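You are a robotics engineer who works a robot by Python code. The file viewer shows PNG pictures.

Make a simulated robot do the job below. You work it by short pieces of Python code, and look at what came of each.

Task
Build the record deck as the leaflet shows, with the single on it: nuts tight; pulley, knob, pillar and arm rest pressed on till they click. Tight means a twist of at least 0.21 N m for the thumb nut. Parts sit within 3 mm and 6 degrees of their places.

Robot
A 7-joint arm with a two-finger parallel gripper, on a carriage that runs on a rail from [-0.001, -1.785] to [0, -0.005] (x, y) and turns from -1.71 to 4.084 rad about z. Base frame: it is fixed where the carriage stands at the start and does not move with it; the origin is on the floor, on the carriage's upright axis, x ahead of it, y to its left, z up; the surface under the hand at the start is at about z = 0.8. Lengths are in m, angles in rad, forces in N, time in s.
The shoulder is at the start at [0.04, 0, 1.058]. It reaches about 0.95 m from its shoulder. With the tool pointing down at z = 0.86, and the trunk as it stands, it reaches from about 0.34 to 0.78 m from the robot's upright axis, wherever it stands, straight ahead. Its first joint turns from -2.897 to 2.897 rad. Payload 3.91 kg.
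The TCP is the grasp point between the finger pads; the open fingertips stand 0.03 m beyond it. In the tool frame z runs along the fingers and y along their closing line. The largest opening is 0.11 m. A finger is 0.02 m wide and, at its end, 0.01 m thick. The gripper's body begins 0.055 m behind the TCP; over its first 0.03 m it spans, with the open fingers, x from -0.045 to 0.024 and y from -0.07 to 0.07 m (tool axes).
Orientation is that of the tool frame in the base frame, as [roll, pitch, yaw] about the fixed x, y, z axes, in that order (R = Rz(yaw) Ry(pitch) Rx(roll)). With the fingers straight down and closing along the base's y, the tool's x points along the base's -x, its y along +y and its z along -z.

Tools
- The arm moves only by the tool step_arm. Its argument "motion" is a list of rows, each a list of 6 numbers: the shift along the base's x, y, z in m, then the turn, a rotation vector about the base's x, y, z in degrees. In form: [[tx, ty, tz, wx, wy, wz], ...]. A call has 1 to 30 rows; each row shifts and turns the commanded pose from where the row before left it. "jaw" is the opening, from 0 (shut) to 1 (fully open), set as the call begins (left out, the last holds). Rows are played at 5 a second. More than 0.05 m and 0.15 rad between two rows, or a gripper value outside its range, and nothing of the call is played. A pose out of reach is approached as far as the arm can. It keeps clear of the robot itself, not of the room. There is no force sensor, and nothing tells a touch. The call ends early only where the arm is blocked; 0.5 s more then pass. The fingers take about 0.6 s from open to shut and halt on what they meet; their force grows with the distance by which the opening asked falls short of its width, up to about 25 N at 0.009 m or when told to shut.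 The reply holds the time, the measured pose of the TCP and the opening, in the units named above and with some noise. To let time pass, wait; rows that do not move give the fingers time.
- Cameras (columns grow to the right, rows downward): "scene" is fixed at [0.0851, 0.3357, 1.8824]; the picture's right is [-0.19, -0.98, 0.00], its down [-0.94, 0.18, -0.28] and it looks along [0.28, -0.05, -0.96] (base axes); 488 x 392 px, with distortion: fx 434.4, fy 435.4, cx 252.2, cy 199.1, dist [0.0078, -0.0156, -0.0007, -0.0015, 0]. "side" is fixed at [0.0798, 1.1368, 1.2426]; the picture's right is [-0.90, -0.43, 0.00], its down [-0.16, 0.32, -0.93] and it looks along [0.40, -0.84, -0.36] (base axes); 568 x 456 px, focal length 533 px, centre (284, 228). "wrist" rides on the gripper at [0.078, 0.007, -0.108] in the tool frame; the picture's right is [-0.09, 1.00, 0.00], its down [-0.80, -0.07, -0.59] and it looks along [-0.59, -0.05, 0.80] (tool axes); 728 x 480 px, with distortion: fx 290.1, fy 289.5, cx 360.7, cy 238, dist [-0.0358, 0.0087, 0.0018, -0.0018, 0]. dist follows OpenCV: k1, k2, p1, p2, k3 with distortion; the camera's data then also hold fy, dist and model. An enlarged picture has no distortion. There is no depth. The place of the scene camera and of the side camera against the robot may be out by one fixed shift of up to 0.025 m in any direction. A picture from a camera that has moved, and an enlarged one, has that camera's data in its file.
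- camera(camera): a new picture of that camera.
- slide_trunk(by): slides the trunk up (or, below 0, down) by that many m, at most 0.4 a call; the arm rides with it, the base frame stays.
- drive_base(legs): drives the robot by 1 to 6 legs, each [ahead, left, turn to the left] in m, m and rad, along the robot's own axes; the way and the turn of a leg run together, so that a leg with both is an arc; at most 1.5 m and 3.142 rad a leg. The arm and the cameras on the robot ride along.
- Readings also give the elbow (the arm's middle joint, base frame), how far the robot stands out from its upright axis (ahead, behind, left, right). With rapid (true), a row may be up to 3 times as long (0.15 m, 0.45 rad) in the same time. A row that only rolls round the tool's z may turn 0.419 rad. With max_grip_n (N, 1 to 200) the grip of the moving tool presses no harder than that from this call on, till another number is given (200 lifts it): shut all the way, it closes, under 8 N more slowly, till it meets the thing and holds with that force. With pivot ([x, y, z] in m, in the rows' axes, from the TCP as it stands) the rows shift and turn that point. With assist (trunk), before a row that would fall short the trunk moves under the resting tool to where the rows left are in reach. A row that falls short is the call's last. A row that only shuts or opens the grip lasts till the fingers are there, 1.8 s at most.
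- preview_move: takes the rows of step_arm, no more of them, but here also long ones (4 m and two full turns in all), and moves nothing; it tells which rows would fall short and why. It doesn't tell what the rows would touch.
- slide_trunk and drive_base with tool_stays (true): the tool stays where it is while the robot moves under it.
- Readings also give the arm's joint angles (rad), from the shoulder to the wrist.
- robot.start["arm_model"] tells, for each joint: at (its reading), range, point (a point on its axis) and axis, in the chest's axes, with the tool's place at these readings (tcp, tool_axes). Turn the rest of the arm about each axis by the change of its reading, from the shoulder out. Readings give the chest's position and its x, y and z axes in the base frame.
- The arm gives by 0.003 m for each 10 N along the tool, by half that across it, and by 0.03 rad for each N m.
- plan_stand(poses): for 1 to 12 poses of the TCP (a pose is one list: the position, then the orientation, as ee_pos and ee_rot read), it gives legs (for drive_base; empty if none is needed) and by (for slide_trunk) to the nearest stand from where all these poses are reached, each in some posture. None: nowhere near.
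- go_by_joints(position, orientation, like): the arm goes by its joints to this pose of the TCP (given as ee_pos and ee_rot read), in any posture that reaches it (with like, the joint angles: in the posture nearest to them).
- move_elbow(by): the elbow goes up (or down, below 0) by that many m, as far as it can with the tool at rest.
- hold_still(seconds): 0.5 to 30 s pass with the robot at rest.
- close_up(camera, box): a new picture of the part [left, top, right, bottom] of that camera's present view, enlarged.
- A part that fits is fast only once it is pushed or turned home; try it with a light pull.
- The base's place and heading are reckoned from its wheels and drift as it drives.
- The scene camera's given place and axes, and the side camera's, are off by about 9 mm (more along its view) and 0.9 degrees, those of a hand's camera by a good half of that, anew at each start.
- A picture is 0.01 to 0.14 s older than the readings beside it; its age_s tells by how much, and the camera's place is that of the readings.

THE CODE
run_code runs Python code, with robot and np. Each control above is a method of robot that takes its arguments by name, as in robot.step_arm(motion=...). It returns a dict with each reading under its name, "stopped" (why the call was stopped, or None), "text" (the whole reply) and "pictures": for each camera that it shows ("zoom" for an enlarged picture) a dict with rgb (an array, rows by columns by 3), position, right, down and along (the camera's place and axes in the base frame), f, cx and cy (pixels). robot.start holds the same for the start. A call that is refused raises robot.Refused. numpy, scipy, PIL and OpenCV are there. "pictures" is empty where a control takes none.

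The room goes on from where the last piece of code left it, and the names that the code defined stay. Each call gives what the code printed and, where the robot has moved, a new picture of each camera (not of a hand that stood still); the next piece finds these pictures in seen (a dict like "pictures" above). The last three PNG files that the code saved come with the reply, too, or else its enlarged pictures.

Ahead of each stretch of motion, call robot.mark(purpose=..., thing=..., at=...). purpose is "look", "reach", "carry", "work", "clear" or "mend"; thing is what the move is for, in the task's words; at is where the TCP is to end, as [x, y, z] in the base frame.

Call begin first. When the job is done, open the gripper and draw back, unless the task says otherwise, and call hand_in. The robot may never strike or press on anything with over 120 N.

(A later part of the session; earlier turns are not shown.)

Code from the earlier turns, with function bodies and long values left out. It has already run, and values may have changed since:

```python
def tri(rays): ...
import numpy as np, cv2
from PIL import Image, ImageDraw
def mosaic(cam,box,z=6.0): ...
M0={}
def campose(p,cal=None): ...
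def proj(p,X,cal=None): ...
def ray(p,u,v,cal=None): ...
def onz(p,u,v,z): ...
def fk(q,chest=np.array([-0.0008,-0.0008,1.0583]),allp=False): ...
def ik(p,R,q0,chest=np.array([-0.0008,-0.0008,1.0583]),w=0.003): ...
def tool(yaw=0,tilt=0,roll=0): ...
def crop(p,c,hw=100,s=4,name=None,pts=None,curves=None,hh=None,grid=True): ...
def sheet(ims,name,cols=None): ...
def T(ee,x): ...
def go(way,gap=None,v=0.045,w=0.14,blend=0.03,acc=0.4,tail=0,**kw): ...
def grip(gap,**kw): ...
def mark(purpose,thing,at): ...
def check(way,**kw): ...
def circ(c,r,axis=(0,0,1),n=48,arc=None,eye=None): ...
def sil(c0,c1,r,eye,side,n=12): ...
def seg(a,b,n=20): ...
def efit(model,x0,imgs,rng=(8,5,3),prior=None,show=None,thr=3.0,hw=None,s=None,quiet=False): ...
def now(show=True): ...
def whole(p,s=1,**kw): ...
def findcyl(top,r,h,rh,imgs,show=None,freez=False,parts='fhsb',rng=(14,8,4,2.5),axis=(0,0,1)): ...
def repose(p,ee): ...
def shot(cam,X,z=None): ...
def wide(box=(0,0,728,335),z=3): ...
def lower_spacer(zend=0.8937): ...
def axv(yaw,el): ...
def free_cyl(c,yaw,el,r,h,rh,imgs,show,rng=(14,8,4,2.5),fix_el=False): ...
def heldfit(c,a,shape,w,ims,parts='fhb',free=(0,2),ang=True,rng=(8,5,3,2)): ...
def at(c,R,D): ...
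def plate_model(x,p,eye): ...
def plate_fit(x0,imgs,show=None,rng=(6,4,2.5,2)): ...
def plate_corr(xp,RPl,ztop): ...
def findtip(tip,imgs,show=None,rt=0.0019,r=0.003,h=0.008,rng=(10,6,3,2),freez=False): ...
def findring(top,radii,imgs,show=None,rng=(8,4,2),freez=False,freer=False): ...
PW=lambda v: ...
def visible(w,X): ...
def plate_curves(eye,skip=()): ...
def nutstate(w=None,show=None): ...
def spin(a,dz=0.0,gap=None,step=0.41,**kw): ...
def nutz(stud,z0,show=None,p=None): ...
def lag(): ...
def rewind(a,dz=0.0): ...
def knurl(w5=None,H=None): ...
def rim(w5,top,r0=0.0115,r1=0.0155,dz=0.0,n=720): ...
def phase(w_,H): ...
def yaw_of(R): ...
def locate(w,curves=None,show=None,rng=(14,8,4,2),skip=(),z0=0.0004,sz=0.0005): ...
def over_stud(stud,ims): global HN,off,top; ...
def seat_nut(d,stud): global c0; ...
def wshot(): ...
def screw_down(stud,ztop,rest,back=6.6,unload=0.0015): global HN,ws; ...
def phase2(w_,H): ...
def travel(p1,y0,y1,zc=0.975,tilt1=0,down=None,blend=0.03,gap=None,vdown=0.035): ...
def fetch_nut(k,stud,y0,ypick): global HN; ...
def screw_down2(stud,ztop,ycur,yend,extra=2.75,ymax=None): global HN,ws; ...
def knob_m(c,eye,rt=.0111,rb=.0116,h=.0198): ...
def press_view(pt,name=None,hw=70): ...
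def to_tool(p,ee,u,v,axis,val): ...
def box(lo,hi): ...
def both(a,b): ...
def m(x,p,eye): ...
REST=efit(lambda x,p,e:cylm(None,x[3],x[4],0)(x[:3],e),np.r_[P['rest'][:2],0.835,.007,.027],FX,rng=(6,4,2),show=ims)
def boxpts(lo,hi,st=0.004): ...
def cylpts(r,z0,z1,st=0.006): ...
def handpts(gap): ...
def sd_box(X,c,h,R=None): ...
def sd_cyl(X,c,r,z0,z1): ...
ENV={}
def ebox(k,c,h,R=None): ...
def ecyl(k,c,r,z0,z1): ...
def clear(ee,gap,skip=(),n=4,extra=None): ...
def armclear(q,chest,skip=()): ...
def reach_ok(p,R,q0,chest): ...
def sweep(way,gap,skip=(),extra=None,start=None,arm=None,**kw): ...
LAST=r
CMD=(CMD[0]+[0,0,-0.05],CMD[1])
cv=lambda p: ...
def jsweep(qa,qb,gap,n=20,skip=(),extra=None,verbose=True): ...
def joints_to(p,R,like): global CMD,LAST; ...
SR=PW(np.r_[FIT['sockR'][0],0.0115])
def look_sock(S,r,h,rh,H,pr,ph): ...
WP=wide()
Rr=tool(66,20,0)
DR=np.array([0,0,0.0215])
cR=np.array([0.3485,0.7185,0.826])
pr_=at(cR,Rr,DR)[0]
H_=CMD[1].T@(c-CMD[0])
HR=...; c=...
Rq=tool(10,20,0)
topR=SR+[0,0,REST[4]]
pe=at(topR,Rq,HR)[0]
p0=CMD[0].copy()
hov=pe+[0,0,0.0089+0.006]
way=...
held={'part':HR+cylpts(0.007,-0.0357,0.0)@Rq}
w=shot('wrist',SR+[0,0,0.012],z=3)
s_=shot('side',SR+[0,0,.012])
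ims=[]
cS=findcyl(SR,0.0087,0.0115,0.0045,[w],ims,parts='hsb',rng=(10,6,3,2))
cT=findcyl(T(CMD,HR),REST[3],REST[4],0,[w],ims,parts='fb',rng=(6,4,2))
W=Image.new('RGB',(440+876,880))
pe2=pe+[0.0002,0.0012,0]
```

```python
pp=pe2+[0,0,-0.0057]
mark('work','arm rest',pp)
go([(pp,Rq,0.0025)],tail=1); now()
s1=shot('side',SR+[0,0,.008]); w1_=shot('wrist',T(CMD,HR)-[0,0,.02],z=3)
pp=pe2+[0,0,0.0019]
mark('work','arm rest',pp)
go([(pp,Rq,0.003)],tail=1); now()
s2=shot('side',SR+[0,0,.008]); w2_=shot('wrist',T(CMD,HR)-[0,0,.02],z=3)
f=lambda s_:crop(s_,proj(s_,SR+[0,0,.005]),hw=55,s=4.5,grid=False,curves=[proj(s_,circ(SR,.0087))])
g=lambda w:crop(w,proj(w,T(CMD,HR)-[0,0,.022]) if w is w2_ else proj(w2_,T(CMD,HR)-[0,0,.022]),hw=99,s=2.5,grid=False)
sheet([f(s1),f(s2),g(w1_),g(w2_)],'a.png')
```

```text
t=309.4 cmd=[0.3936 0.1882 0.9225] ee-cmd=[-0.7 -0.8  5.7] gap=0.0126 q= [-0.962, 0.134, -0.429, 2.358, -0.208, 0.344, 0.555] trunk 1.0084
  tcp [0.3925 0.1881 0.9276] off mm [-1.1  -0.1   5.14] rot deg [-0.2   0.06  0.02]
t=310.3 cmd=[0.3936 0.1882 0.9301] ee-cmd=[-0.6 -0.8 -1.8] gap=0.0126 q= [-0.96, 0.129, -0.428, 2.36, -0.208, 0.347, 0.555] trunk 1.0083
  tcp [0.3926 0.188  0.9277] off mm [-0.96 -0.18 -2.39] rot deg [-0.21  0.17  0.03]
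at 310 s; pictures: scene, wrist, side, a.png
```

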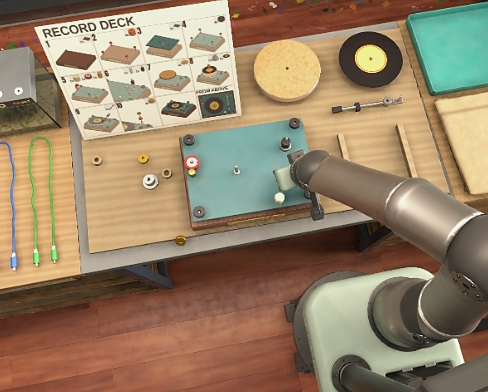

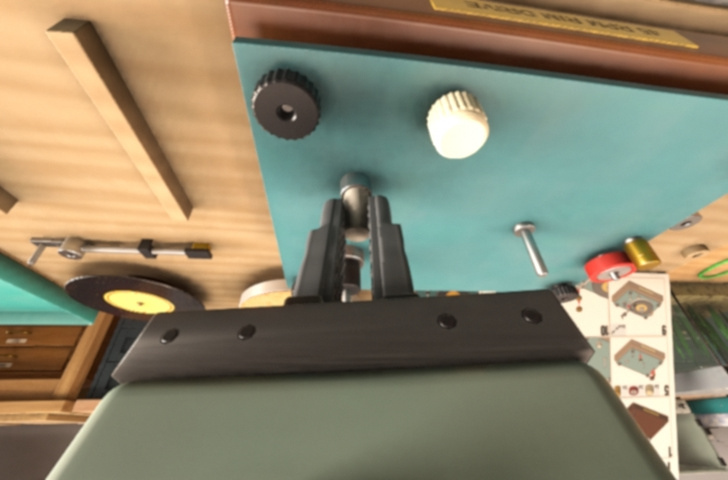

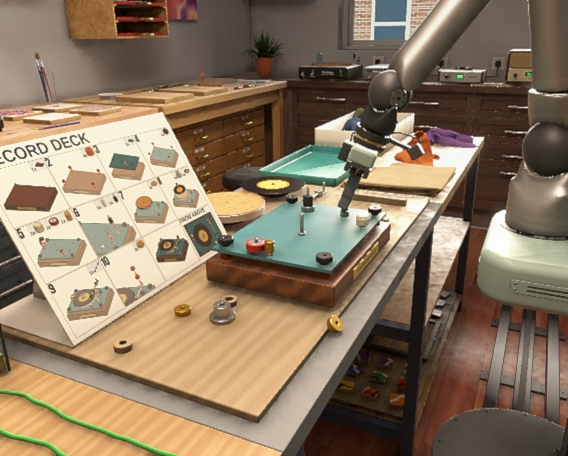

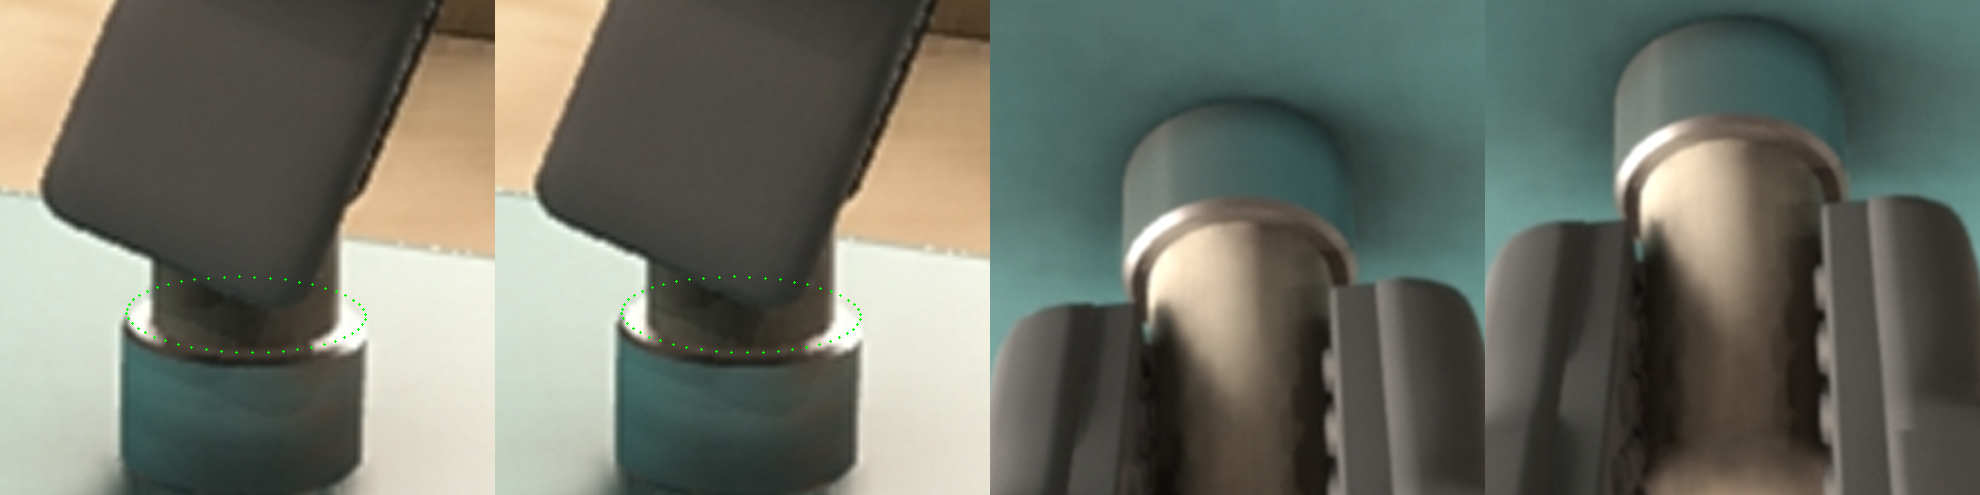

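```python
ecyl('rest',SR,0.007,0.89,0.9173)
WR=wide(); WR['ee_cmd']=(CMD[0].copy(),CMD[1].copy())
offR=locate(WR,skip=('sockR','sockP','colI','colP','colK')); offP=locate(WP,skip=('sockP','colI','colP','colK'))
SC1=mosaic('scene',[230,0,488,230],z=6); SD1=mosaic('side',[190,150,460,250],z=6)
whole(SC1,s=1.0,grid=True,name='a.png'); whole(SD1,s=1.15,grid=True,name='b.png'); print(SC1['rgb'].shape,SD1['rgb'].shape)
```

```text
inliers ['74/172']
  hand off by mm [0.1  0.54 1.63]
  inliers ['108/248']
  hand off by mm [-1.26 -1.22 -0.8 ]
(1380, 1551, 3) (601, 1619, 3)
at 310 s; pictures: a.png, b.png
```

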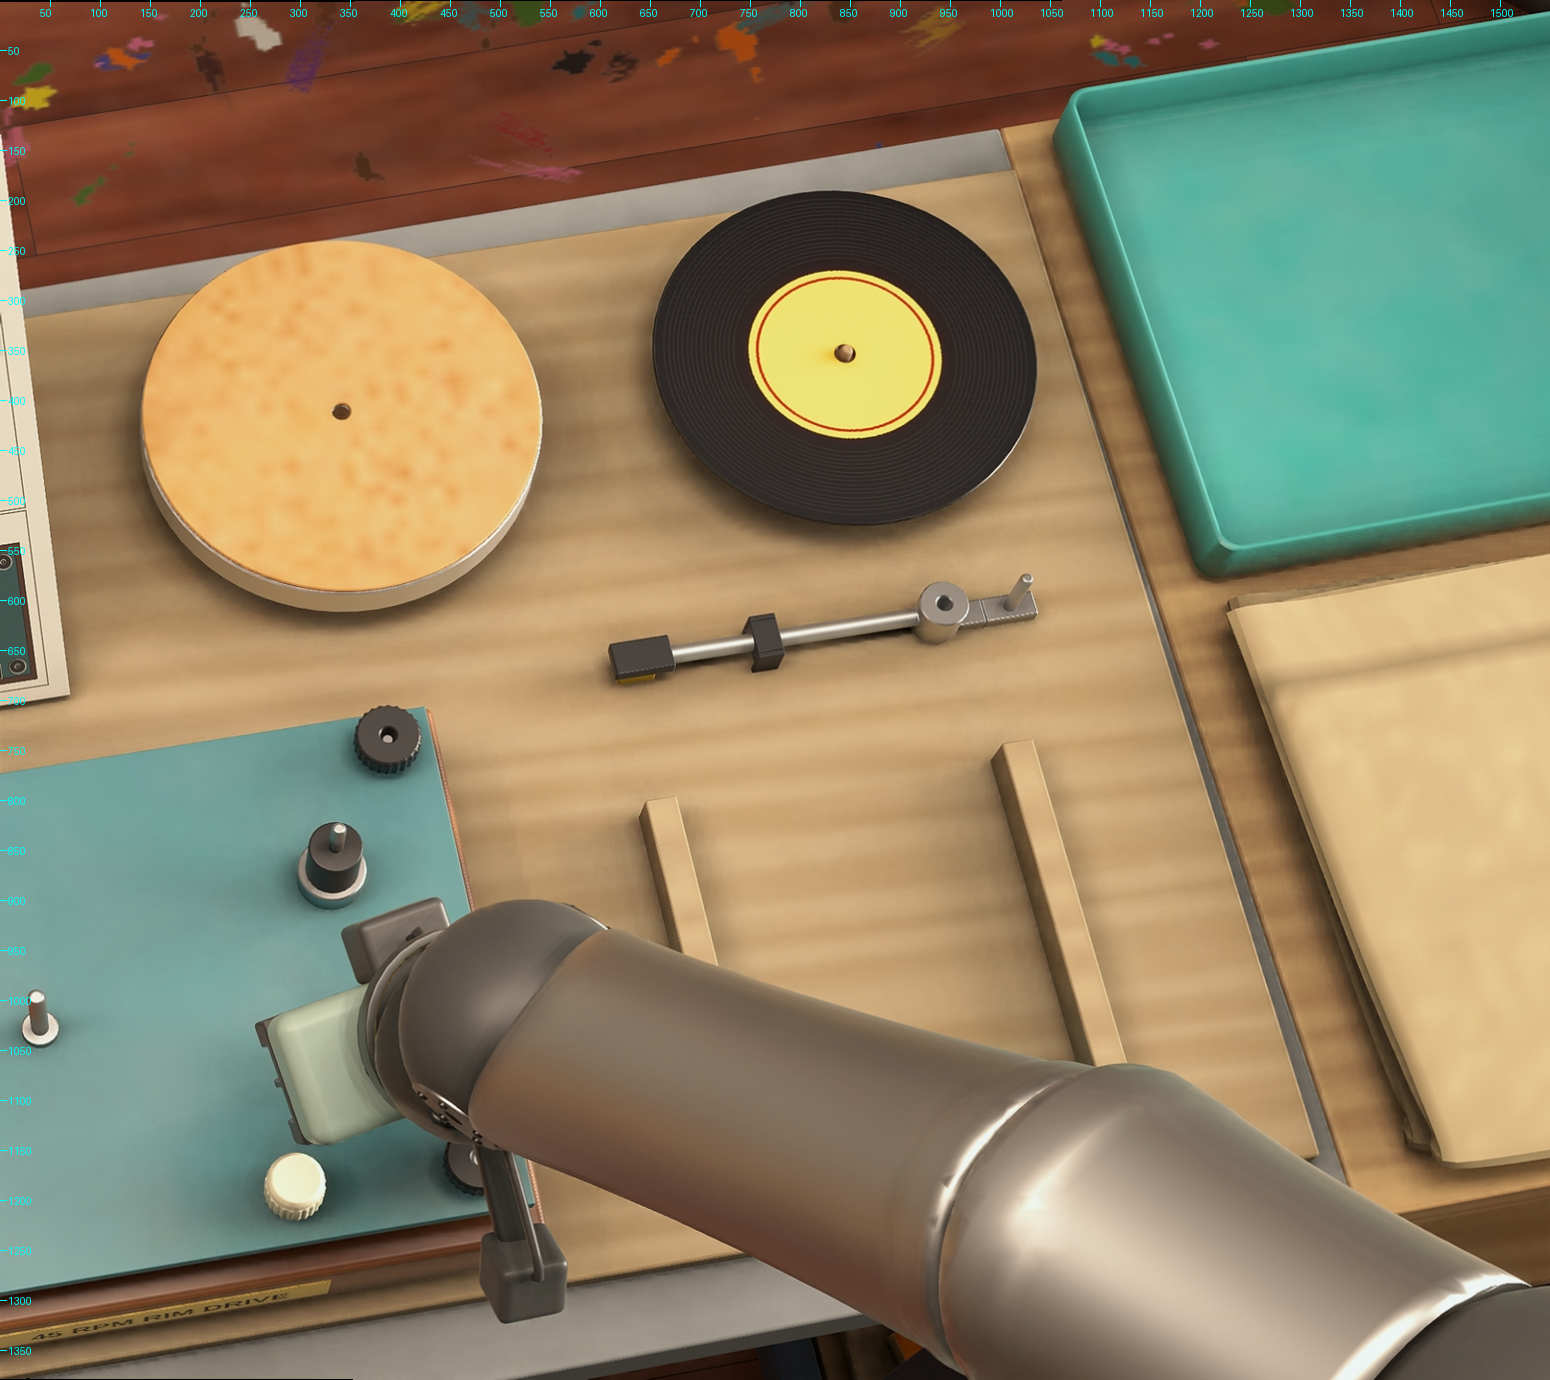

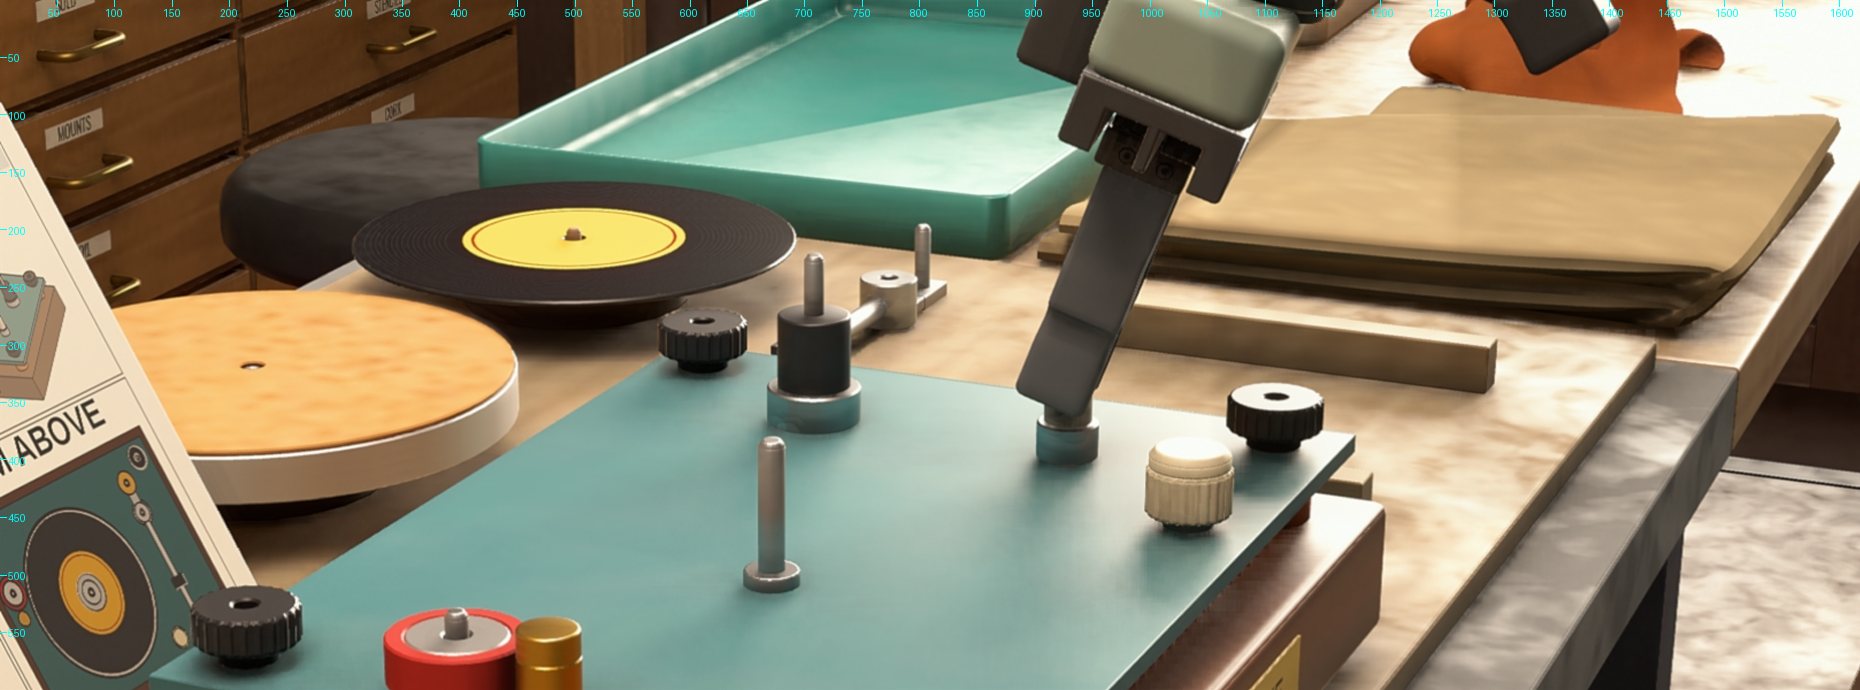

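```python
def arcw(c,r,a0,a1,n=40):
    t=np.radians(np.linspace(a0,a1,n)); return np.asarray(c)+r*np.c_[np.cos(t),np.sin(t),0*t]
def mplat(x,p,eye):
    c=x[:3]; r,rc,h=x[3:6]; b=c-[0,0,h]
    if p['cam']=='scene': return [arcw(c,rc,-100,70),circ(c,0.004,n=20),arcw(b,r,95,235)]
    if p['cam']=='side': return [arcw(c,rc,-125,-30),arcw(b,r,122,190),arcw(c-[0,0,x[6]],r,120,190),sil(c-[0,0,.004],b,r,eye,1 if proj(p,sil(c,b,r,eye,1))[0,0]>proj(p,c)[0] else -1,8)]
ims=[]
xpl=efit(mplat,[0.709,0.132,0.851,0.0915,0.0905,0.018,0.002],[SC1,SD1],rng=(8,5,3,2),show=ims,s=2); print(xpl)
def msing(x,p,eye):
    c=x[:3]; r,rl=x[3:5]
    if p['cam']=='scene': return [arcw(c,r,-110,70),circ(c,rl,n=48),arcw(c-[0,0,x[5]],r,90,230)]
    return [arcw(c,r,-150,10),circ(c,rl,n=48),arcw(c-[0,0,x[5]],r,60,170)]
xsg=efit(msing,[0.7057,-0.102,0.8355,0.0875,0.044,0.002],[SC1,SD1],rng=(8,5,3,2),show=ims,s=2); print(xsg)
sheet(ims,'a.png',cols=2)
```

```text
inliers ['93/100', '120/128']
[0.7099 0.132  0.8514 0.0894 0.0885 0.0179 0.0016]
  inliers ['117/128', '107/128']
[ 0.7057 -0.1019  0.8355  0.0869  0.0438  0.0012]
at 310 s; pictures: a.png
```

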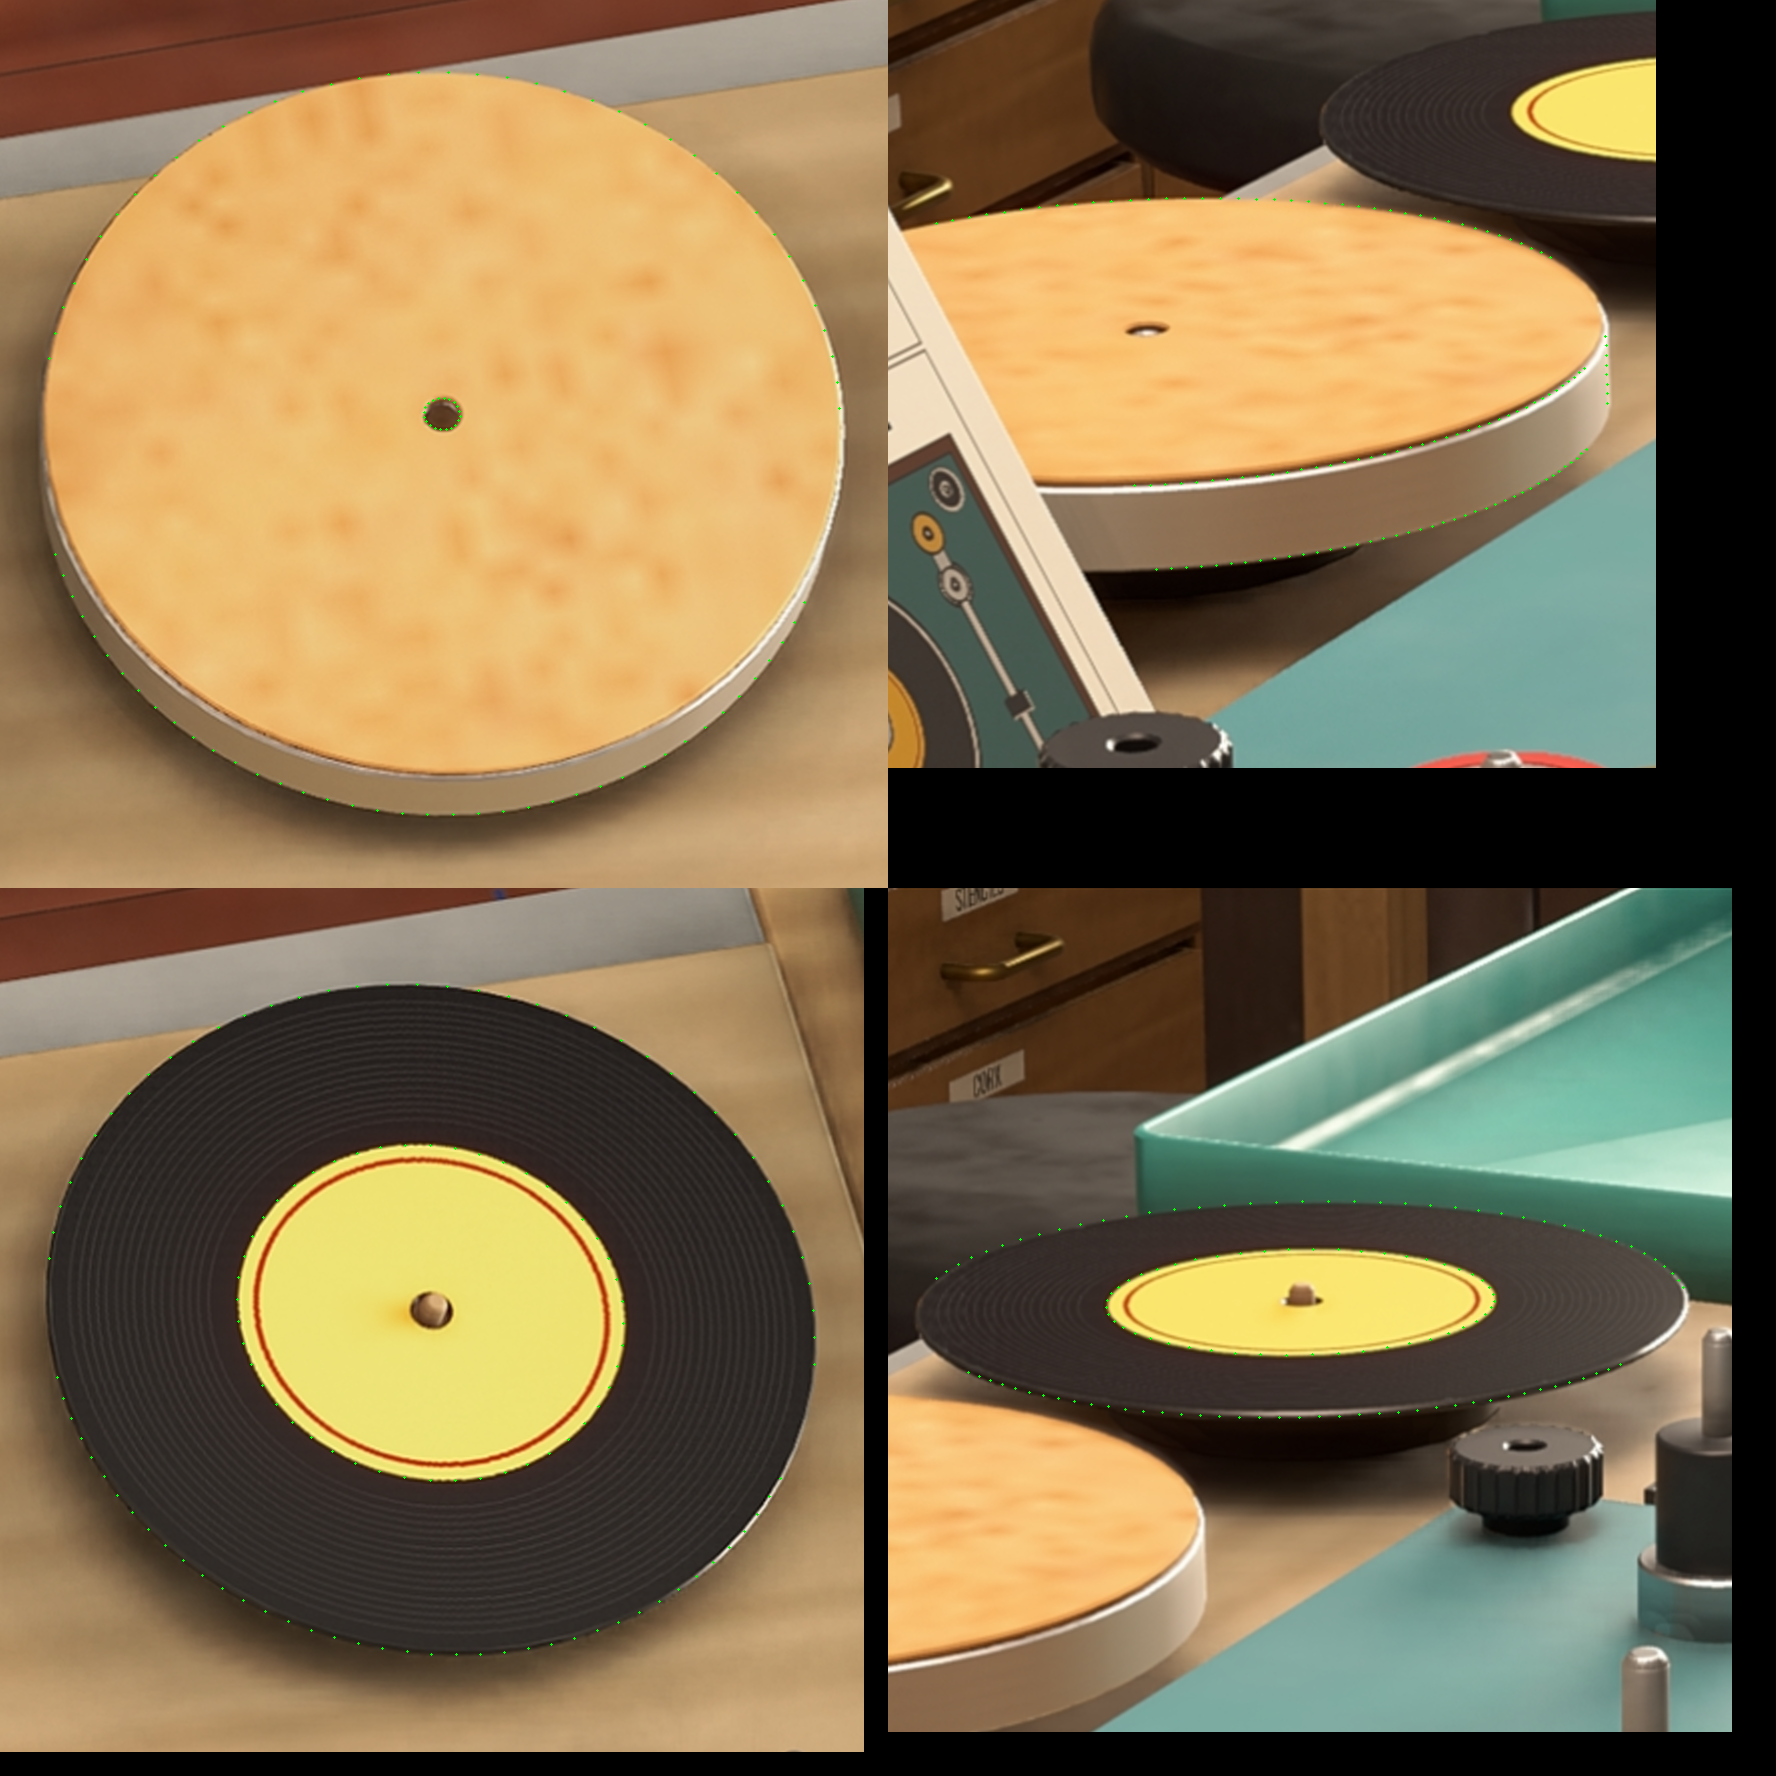

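```python
WR2=shot('wrist',[0.578,-0.06,0.82],z=3.5)
a=crop(SC1,(825,630),hw=240,hh=80,s=4)
b=crop(WR2,proj(WR2,[0.578,-0.058,0.82]),hw=320,hh=90,s=3)
c=crop(WP,proj(WP,[0.578,-0.0,0.82]),hw=320,hh=90,s=3)
sheet([a,b,c],'a.png',cols=1)
a=crop(SD1,(750,250),hw=110,hh=70,s=6); b=crop(M0['side'],proj(M0['side'],[0.578,-0.07,0.82]),hw=110,hh=70,s=6)
sheet([a,b],'b.png',cols=1)
```

```text
at 310 s; pictures: a.png, b.png
```

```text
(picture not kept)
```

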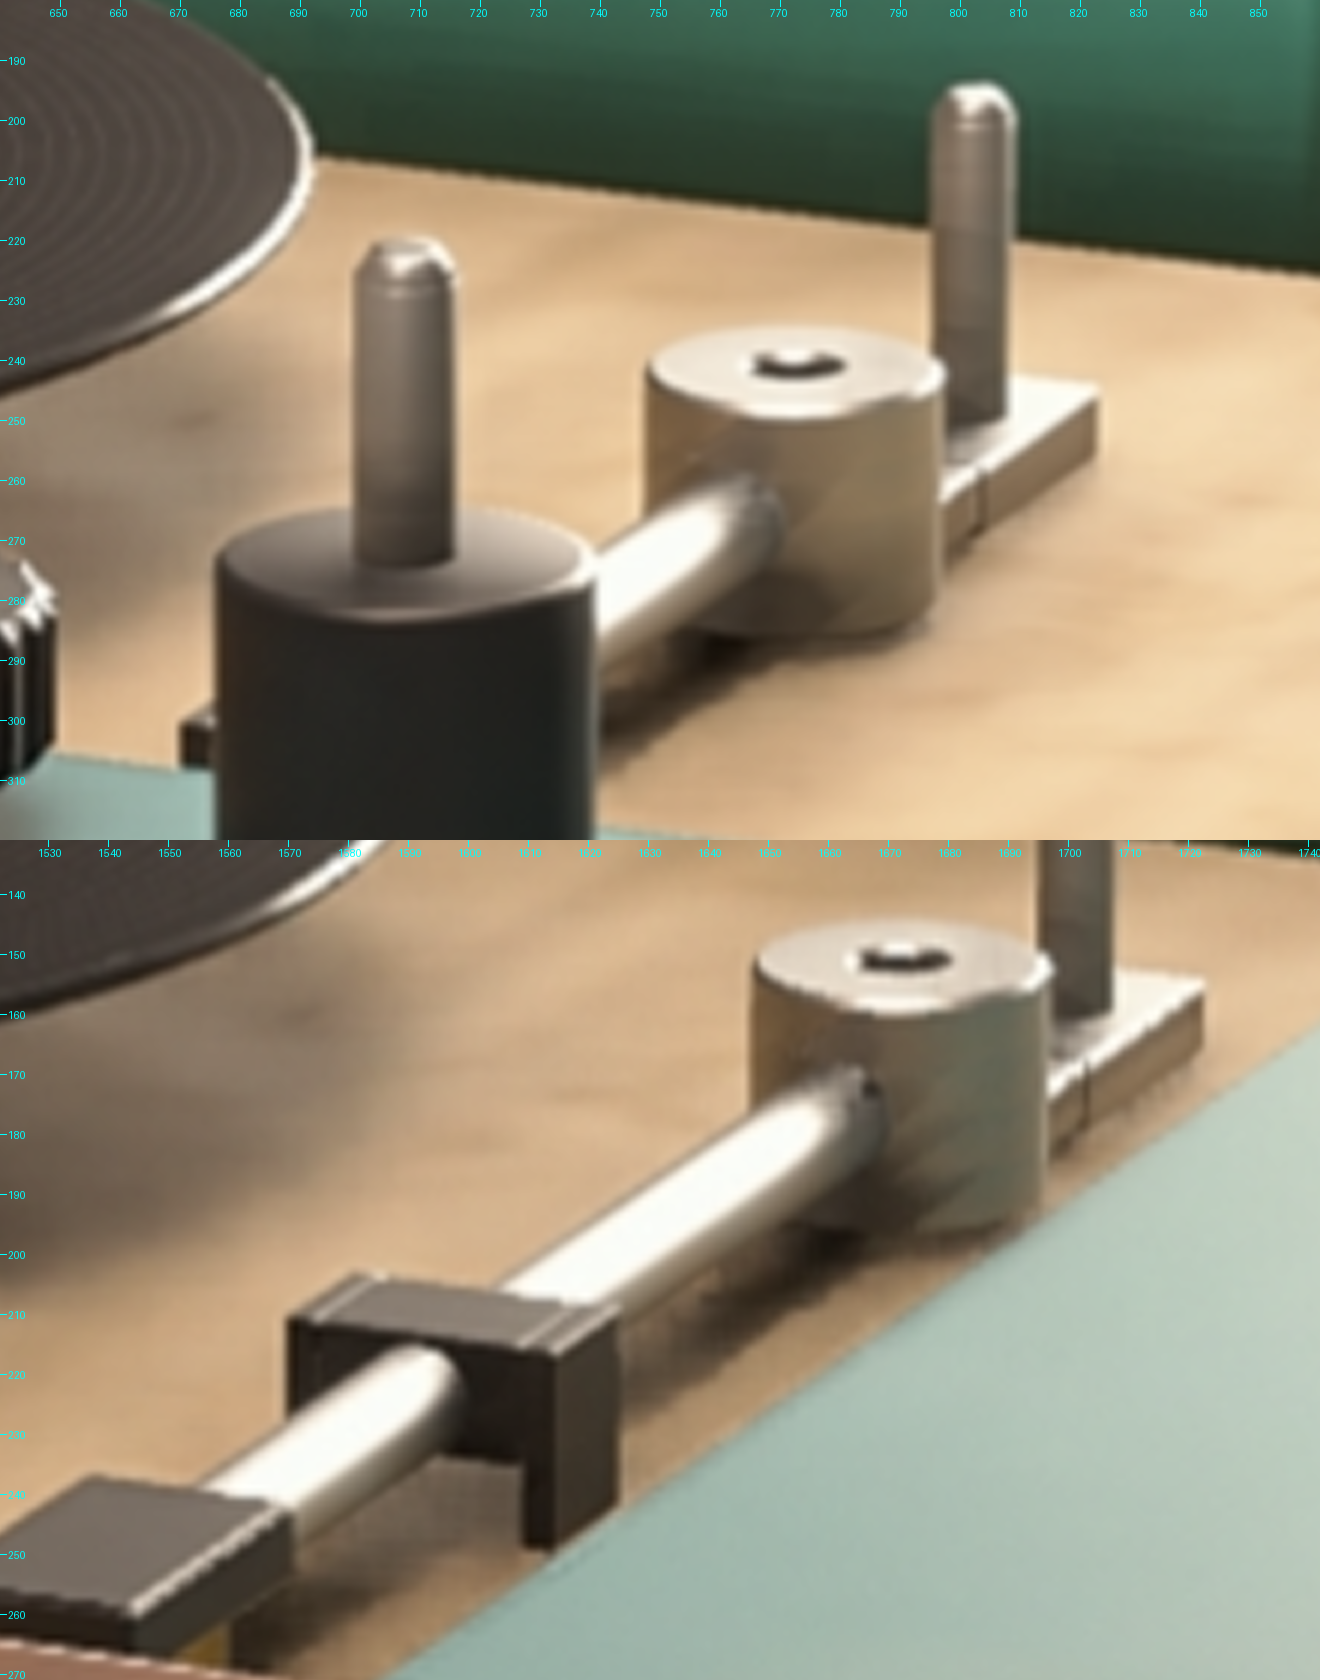

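```python
def sc(x,y): return ray(SC1,585+x/4,550+y/4)
c0=proj(M0['side'],[0.578,-0.07,0.82]); u0,v0=int(round(c0[0]-110)),int(round(c0[1]-70))
def sd(x,y): return ray(M0['side'],u0+x/6,v0+(y-840)/6)
def sd1(x,y): return ray(SD1,640+x/6,180+y/6)
TA={}
for k,rs in {'hub':[sc(1436,210),sd(903,962)],'tip':[sc(1767,108),sd1(974,92)],'tailF':[sc(1808,248),sd(1206,985)],
 'sadFL':[sc(697,428),sd(558,1352)],'sadFR':[sc(797,412),sd(620,1307)],'sadBL':[sc(655,267),sd(287,1316)],'sadBR':[sc(755,251),sd(355,1274)],
 'sadFLb':[sc(668,489),sd(555,1552)],'hsFR':[sc(361,455),sd(292,1513)],'hsFL':[sc(130,494),sd(138,1615)],'hsBR':[sc(328,339),sd(92,1476)]}.items():
    X,e=tri(rs)[:2]; TA[k]=X; print(k,X,np.round(np.array(e)*1e3,1))
# rails
for uv in [(647,803),(678,797),(1002,742),(1033,739)]: print('rail',onz(SC1,*uv,0.827))
print(tri([ray(SD1,1496/1.15,340/1.15),ray(SD1,1496/1.15,340/1.15)]) if 0 else '',onz(SD1,1490/1.15,392/1.15,0.811))
b_=onz(SD1,1489/1.15,392/1.15,0.811); o,d=ray(SD1,1489/1.15,347/1.15); s_=np.linalg.norm((b_-o)[:2])/np.linalg.norm(d[:2]); print('rail top',o+d*s_)
# stands
for nm,c,uv in [('single',xsg,[(1260,1460),(1350,1458),(1150,1440),(1498,1410)]),('platter',xpl,[(1130,599),(1250,588),(1355,555)])]:
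    m=np.vstack((msing if nm=='single' else mplat)(c,SD1,campose(SD1)[0])); u=proj(SD1,m); cc=(u.min(0)+u.max(0))/2; h=max(40,int((u.max(0)-u.min(0)).max()*0.5+25))
    U0,V0=int(round(cc[0]-h)),int(round(cc[1]-h))
    for x,y in uv:
        X=onz(SD1,U0+(x-888)/2,V0+(y-(888 if nm=='single' else 0))/2,0.811); print(nm,X,np.linalg.norm(X[:2]-c[:2]))
for uv in [(1015,170),(1316,1155),(30,318)]: print('board',onz(SC1,*uv,0.811))
print('cloth',onz(SC1,1230,600,0.818),onz(SC1,1440,1150,0.818),'tray',onz(SC1,1222,545,0.83),onz(SC1,1075,92,0.83))
```

```text
hub [ 0.5778 -0.1148  0.8302] [0.2 0.2]
tip [ 0.5771 -0.1484  0.8426] [0.2 0.2]
tailF [ 0.5716 -0.1603  0.8169] [0.3 0.3]
sadFL [ 0.569  -0.0291  0.8264] [0.3 0.3]
sadFR [ 0.569  -0.0404  0.8263] [0.1 0.1]
sadBL [ 0.5894 -0.0294  0.8263] [0. 0.]
sadBR [ 0.5893 -0.0409  0.8261] [0. 0.]
sadFLb [ 0.5692 -0.0292  0.8117] [0.2 0.2]
hsFR [0.5731 0.0078 0.8252] [0.4 0.4]
hsFL [0.5728 0.0342 0.8261] [0.5 0.5]
hsBR [0.5875 0.0083 0.8261] [0.2 0.2]
rail [0.5101 0.0367 0.827 ]
rail [0.5103 0.0228 0.827 ]
rail [ 0.5091 -0.1228  0.827 ]
rail [ 0.508  -0.1365  0.827 ]
 [ 0.3478 -0.1238  0.811 ]
rail top [ 0.3492 -0.1234  0.8279]
single [ 0.6955 -0.0605  0.811 ] 0.042693519087430194
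single [ 0.6778 -0.0696  0.811 ] 0.04271508239813263
single [ 0.725  -0.0644  0.811 ] 0.04222658845359672
single [ 0.6631 -0.1157  0.811 ] 0.044709141323990564
platter [0.6922 0.1707 0.811 ] 0.042568490516180044
platter [0.6742 0.1563 0.811 ] 0.043187689093466576
platter [0.665  0.1321 0.811 ] 0.044949447805403234
board [ 0.8021 -0.2181  0.811 ]
board [ 0.3057 -0.2075  0.811 ]
board [0.8107 0.2564 0.811 ]
cloth [ 0.561  -0.2463  0.818 ] [ 0.2966 -0.2558  0.818 ] tray [ 0.5824 -0.2443  0.83  ] [ 0.8255 -0.2478  0.83  ]
at 310 s; pictures: none, as the robot has not moved
```

```python
ebox('ta_head',[0.580,0.021,0.8185],[0.0078,0.0137,0.0076]); ebox('ta_tube',[0.579,-0.048,0.8185],[0.0045,0.058,0.0072]); ebox('ta_saddle',[0.5792,-0.035,0.8187],[0.0105,0.006,0.0077])
ecyl('ta_hub',[0.5778,-0.1148],0.011,0.811,0.8302); ebox('ta_tail',[0.577,-0.143,0.814],[0.006,0.018,0.003]); ecyl('ta_pin',[0.5771,-0.1484],0.003,0.811,0.8428)
ebox('railL',[0.43,0.031,0.8195],[0.081,0.008,0.0085]); ebox('railR',[0.429,-0.13,0.8195],[0.081,0.008,0.0085])
ebox('cloth',[0.43,-0.45,0.81],[0.135,0.205,0.016]); ebox('tray',[0.705,-0.42,0.815],[0.125,0.18,0.018])
CPL=np.array([0.7099,0.132]); CSG=np.array([0.7057,-0.1019]); Z0=0.8335; RS=0.044
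ecyl('platter',CPL,0.0897,Z0,0.8514); ecyl('single',CSG,0.0872,Z0,0.8355); ecyl('standP',CPL,0.045,0.811,Z0); ecyl('standS',CSG,0.045,0.811,Z0)
def rimpose(C,Rd,t,h,th,L):
    "hand pose that is flush with the disc once its near edge is up by th; and the opening to slip in with"
    R=tool(h,90-th,-90); e=np.array([np.cos(np.radians(h)),np.sin(np.radians(h)),0]); z=R[:,2]; n=-R[:,1]
    piv=np.r_[C,Z0]+e*RS; uT=RS+Rd-L+0.03
    return piv-z*uT+n*t/2,R,t+2*((RS+Rd)*np.sin(np.radians(th))+0.0022)
print(tool(0,90,-90))
for h in (22,26,30,35):
    for th in (11,12.5,14):
        p,R,g=rimpose(CPL,0.0897,0.018,h,th,0.034)
        out=sorted(sum([clear((p-R[:,2]*d,R),g,n=6) for d in (0.004,0.02,0.04)],[])); u=[]
        for o in out:
            if o[1:] not in [k[1:] for k in u]: u.append(o)
        print(h,th,round(g,4),u[:6])
```

```text
[[-0. -0.  1.]
 [-1.  0.  0.]
 [-0. -1. -0.]]
22 11 0.0734 [(2.2, 'f+', 'platter'), (4.3, 'f+', 'board'), (6.0, 'motor', 'plinth'), (10.2, 'green', 'railL'), (13.6, 'rail', 'board'), (15.5, 'green', 'ta_head')]
22 12.5 0.0803 [(2.3, 'f+', 'platter'), (4.3, 'f+', 'board'), (9.2, 'motor', 'plinth'), (15.7, 'f+', 'table'), (15.9, 'motor', 'plate'), (16.9, 'green', 'railL')]
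22 14 0.0871 [(2.3, 'f+', 'platter'), (4.4, 'f+', 'board'), (13.5, 'motor', 'plinth'), (15.8, 'f+', 'table'), (15.9, 'motor', 'plate'), (19.8, 'rail', 'ta_head')]
26 11 0.0734 [(2.2, 'f+', 'platter'), (4.1, 'green', 'ta_head'), (4.3, 'f+', 'board'), (4.5, 'rail', 'ta_head'), (10.2, 'green', 'railL'), (13.6, 'rail', 'board')]
26 12.5 0.0803 [(2.3, 'f+', 'platter'), (4.3, 'f+', 'board'), (8.3, 'green', 'ta_head'), (8.4, 'rail', 'ta_head'), (15.7, 'f+', 'table'), (15.9, 'f+', 'ta_head')]
26 14 0.0871 [(2.3, 'f+', 'platter'), (4.4, 'f+', 'board'), (13.1, 'rail', 'ta_head'), (13.5, 'green', 'ta_head'), (15.8, 'f+', 'table'), (16.7, 'f+', 'ta_head')]
30 11 0.0734 [(0.0, 'rail', 'ta_head'), (2.0, 'green', 'ta_head'), (2.2, 'f+', 'platter'), (4.3, 'f+', 'board'), (5.5, 'f+', 'ta_head'), (10.1, 'green', 'railL')]
30 12.5 0.0803 [(2.3, 'f+', 'platter'), (4.3, 'f+', 'board'), (4.7, 'rail', 'ta_head'), (7.1, 'f+', 'ta_head'), (7.5, 'green', 'ta_head'), (15.7, 'f+', 'table')]
30 14 0.0871 [(2.3, 'f+', 'platter'), (4.4, 'f+', 'board'), (8.9, 'f+', 'ta_head'), (9.8, 'rail', 'ta_head'), (13.0, 'green', 'ta_head'), (15.8, 'f+', 'table')]
35 11 0.0734 [(0.4, 'rail', 'ta_head'), (2.0, 'green', 'ta_head'), (2.2, 'f+', 'platter'), (2.3, 'f+', 'ta_head'), (4.3, 'f+', 'board'), (4.6, 'green', 'ta_tube')]
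35 12.5 0.0803 [(2.3, 'f+', 'platter'), (4.0, 'f+', 'ta_head'), (4.3, 'f+', 'board'), (5.3, 'rail', 'ta_head'), (7.5, 'green', 'ta_head'), (10.0, 'green', 'ta_tube')]
35 14 0.0871 [(2.3, 'f+', 'platter'), (4.4, 'f+', 'board'), (5.6, 'f+', 'ta_head'), (10.2, 'rail', 'ta_head'), (13.0, 'green', 'ta_head'), (15.2, 'green', 'ta_tube')]
at 310 s; pictures: none, as the robot has not moved
```

```python
ch=np.array([0,0,1.008]); q=np.array(LAST['joint angles']); print(q, LAST['chest position'])
pG,RG,gG=rimpose(CPL,0.0897,0.018,23.5,11,0.034); print(pG,gG)
SPN=PW([0,0.0002,0]); print(SPN)
def placepose(h,th,Rd,t,L,zc):
    R=tool(h,90-th,-90); return np.r_[SPN[:2],zc]-R[:,2]*(Rd-L+0.03),R
def allik(p,R,ch,n=40):
    rs=np.random.RandomState(1); out=[]
    for i in range(n):
        q0=np.r_[np.arctan2(p[1],p[0])-1.57,0.3,0,2.0,rs.uniform(-2.8,2.8),rs.uniform(-1.5,1.5),rs.uniform(-3,3)]
        qq,e1,e2=ik(p,R,q0,ch,w=np.array([.001,.001,.02,.001,.0001,.0001,.0001])); 
        if e1<1e-3 and e2<0.01 and not any(np.abs(qq-o)[4:].max()<0.8 for o in out): out.append(qq)
    return out
for nm,(p,R) in {'pick':(pG,RG),'place0':placepose(0,0,0.0897,0.018,0.034,0.906),'place15':placepose(15,0,0.0897,0.018,0.034,0.906),'place25':placepose(25,0,0.0897,0.018,0.034,0.906),'single':rimpose(CSG,0.087,0.002,-17,15,0.016)[:2]}.items():
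    print(nm,p)
    for qq in allik(p,R,ch): print('   ',np.round(qq,2),'elbow',np.round(fk(qq,ch,True)[2][3],3),'wrist',np.round(fk(qq,ch,True)[2][5],3))
```

```text
[-0.96   0.129 -0.428  2.36  -0.208  0.347  0.555] [-0.0012, -0.0002, 1.0083]
[0.6351 0.0995 0.8671] 0.07342232536368808
[0.4377 0.3155 0.8789]
pick [0.6351 0.0995 0.8671]
    [-0.05  0.79 -0.    2.14 -0.39 -1.18 -1.49] elbow [0.336 0.014 1.249] wrist [0.451 0.019 0.906]
    [-0.05  0.79 -0.    2.14  2.75  1.18  1.66] elbow [0.336 0.014 1.249] wrist [0.451 0.019 0.906]
place0 [0.352  0.3155 0.906 ]
    [-1.24  0.74  0.    2.37  1.24 -1.56 -1.6 ] elbow [0.131 0.268 1.264] wrist [0.147 0.315 0.906]
    [-1.24  0.74  0.    2.37 -1.9   1.56  1.54] elbow [0.131 0.268 1.264] wrist [0.147 0.315 0.906]
place15 [0.3549 0.2933 0.906 ]
    [-1.12  0.72  0.    2.56  0.86 -1.66 -1.47] elbow [0.163 0.252 1.268] wrist [0.157 0.24  0.906]
    [-1.12  0.72  0.    2.56 -2.28  1.66  1.68] elbow [0.163 0.252 1.268] wrist [0.157 0.24  0.906]
place25 [0.36   0.2793 0.906 ]
single [ 0.6141 -0.0739  0.872 ]
    [ 0.04  0.71  0.    2.23 -2.86  1.12  1.51] elbow [ 0.317 -0.011  1.271] wrist [ 0.425 -0.015  0.925]
    [ 0.04  0.71 -0.    2.23  0.27 -1.12 -1.62] elbow [ 0.317 -0.011  1.271] wrist [ 0.425 -0.016  0.925]
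at 310 s; pictures: none, as the robot has not moved
```

```python
q=np.array(LAST['joint angles'])
for up,dz in [(np.array([0,-0.01,0.055]),0.02),(np.array([0.01,-0.03,0.06]),0.02)]:
    p_up=CMD[0]+up
    qa,_,_=ik(p_up,CMD[1],q,ch)
    pre=pG-RG[:,2]*0.052+[0,0,dz]
    qb,e1,e2=ik(pre,RG,np.array([-0.05,0.7,0,2.2,-0.39,-1.18,-1.49]),ch); print(pre,qb,e1,e2)
    jsweep(qa,qb,gG,n=14)
```

```text
[0.5883 0.0791 0.897 ] [-0.0148  0.6638 -0.0201  2.3032 -0.4329 -1.2244 -1.4849] 4.352308785945357e-06 7.23707254815983e-06
0.0 [0.394 0.178 0.985] [ 0.34  0.06 -0.94] [(42.5, 'f+', 'rest')] (230.3, 'rest')
0.07 [0.418 0.179 0.976] [ 0.4   0.09 -0.91] [(33.1, 'f+', 'rest')] (213.8, 'rest')
0.14 [0.442 0.178 0.968] [ 0.46  0.11 -0.88] [(35.8, 'f+', 'rest')] (197.2, 'rest')
0.21 [0.464 0.176 0.959] [ 0.52  0.14 -0.84] [(24.0, 'f+', 'pillar')] (180.7, 'rest')
0.29 [0.484 0.173 0.95 ] [ 0.57  0.17 -0.8 ] [(3.9, 'f+', 'pillar')] (164.8, 'rest')
0.36 [0.503 0.169 0.942] [ 0.62  0.2  -0.76] [(-3.4, 'f+', 'pillar')] (149.8, 'rest')
0.43 [0.52  0.164 0.934] [ 0.66  0.23 -0.71] [(-7.7, 'f+', 'pillar')] (136.4, 'rest')
0.5 [0.535 0.157 0.926] [ 0.7   0.26 -0.66] [(-2.1, 'f+', 'plate')] (125.2, 'rest')
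0.57 [0.549 0.15  0.919] [ 0.73  0.29 -0.61] [(-7.7, 'f+', 'nutBR')] (117.0, 'rest')
0.64 [0.56  0.141 0.913] [ 0.77  0.32 -0.55] [(-7.6, 'f+', 'nutBR')] (112.3, 'rest')
0.71 [0.57  0.132 0.908] [ 0.8   0.35 -0.49] [(-6.7, 'f+', 'nutBR')] (109.5, 'plate')
0.79 [0.577 0.121 0.903] [ 0.83  0.37 -0.42] [(-1.2, 'f+', 'plinth')] (103.1, 'plate')
0.86 [0.583 0.108 0.9  ] [ 0.85  0.38 -0.35] [(3.1, 'f+', 'plinth')] (100.7, 'plate')
0.93 [0.587 0.094 0.898] [ 0.88  0.39 -0.27] [(20.3, 'f+', 'platter')] (86.2, 'railL')
1.0 [0.588 0.079 0.897] [ 0.9   0.39 -0.19] [(20.9, 'f+', 'platter')] (70.8, 'railL')
[0.5883 0.0791 0.897 ] [-0.0148  0.6638 -0.0201  2.3032 -0.4329 -1.2244 -1.4849] 4.352308785945357e-06 7.23707254815983e-06
0.0 [0.404 0.158 0.99 ] [ 0.34  0.06 -0.94] [(41.3, 'f+', 'rest')] (234.9, 'rest')
0.07 [0.428 0.158 0.981] [ 0.41  0.08 -0.91] [(33.9, 'f+', 'rest')] (219.1, 'rest')
0.14 [0.451 0.157 0.973] [ 0.47  0.1  -0.88] [(27.2, 'f+', 'pillarpin')] (203.1, 'rest')
0.21 [0.473 0.155 0.964] [ 0.53  0.12 -0.84] [(6.9, 'f+', 'pillarpin')] (187.2, 'rest')
0.29 [0.493 0.153 0.956] [ 0.59  0.15 -0.8 ] [(-2.5, 'f+', 'pillarpin')] (171.8, 'rest')
0.36 [0.511 0.149 0.947] [ 0.63  0.17 -0.75] [(-1.6, 'f+', 'pillarpin')] (157.3, 'rest')
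0.43 [0.528 0.145 0.939] [ 0.68  0.2  -0.71] [(3.6, 'f+', 'nutBR')] (144.2, 'rest')
0.5 [0.542 0.14  0.931] [ 0.72  0.24 -0.66] [(-7.5, 'f+', 'nutBR')] (133.1, 'rest')
0.57 [0.554 0.135 0.923] [ 0.75  0.27 -0.61] [(-7.8, 'f+', 'nutBR')] (124.7, 'rest')
0.64 [0.565 0.128 0.916] [ 0.78  0.3  -0.55] [(-7.6, 'f+', 'nutBR')] (119.4, 'rest')
0.71 [0.573 0.121 0.91 ] [ 0.81  0.33 -0.49] [(-2.8, 'f+', 'plate')] (114.2, 'plate')
0.79 [0.58  0.112 0.905] [ 0.84  0.35 -0.42] [(1.9, 'f+', 'plinth')] (107.1, 'plate')
0.86 [0.585 0.103 0.901] [ 0.86  0.37 -0.35] [(9.5, 'f+', 'plinth')] (103.7, 'plate')
0.93 [0.587 0.092 0.898] [ 0.88  0.39 -0.27] [(20.5, 'f+', 'platter')] (86.7, 'railL')
1.0 [0.588 0.079 0.897] [ 0.9   0.39 -0.19] [(20.9, 'f+', 'platter')] (70.8, 'railL')
at 310 s; pictures: none, as the robot has not moved
```

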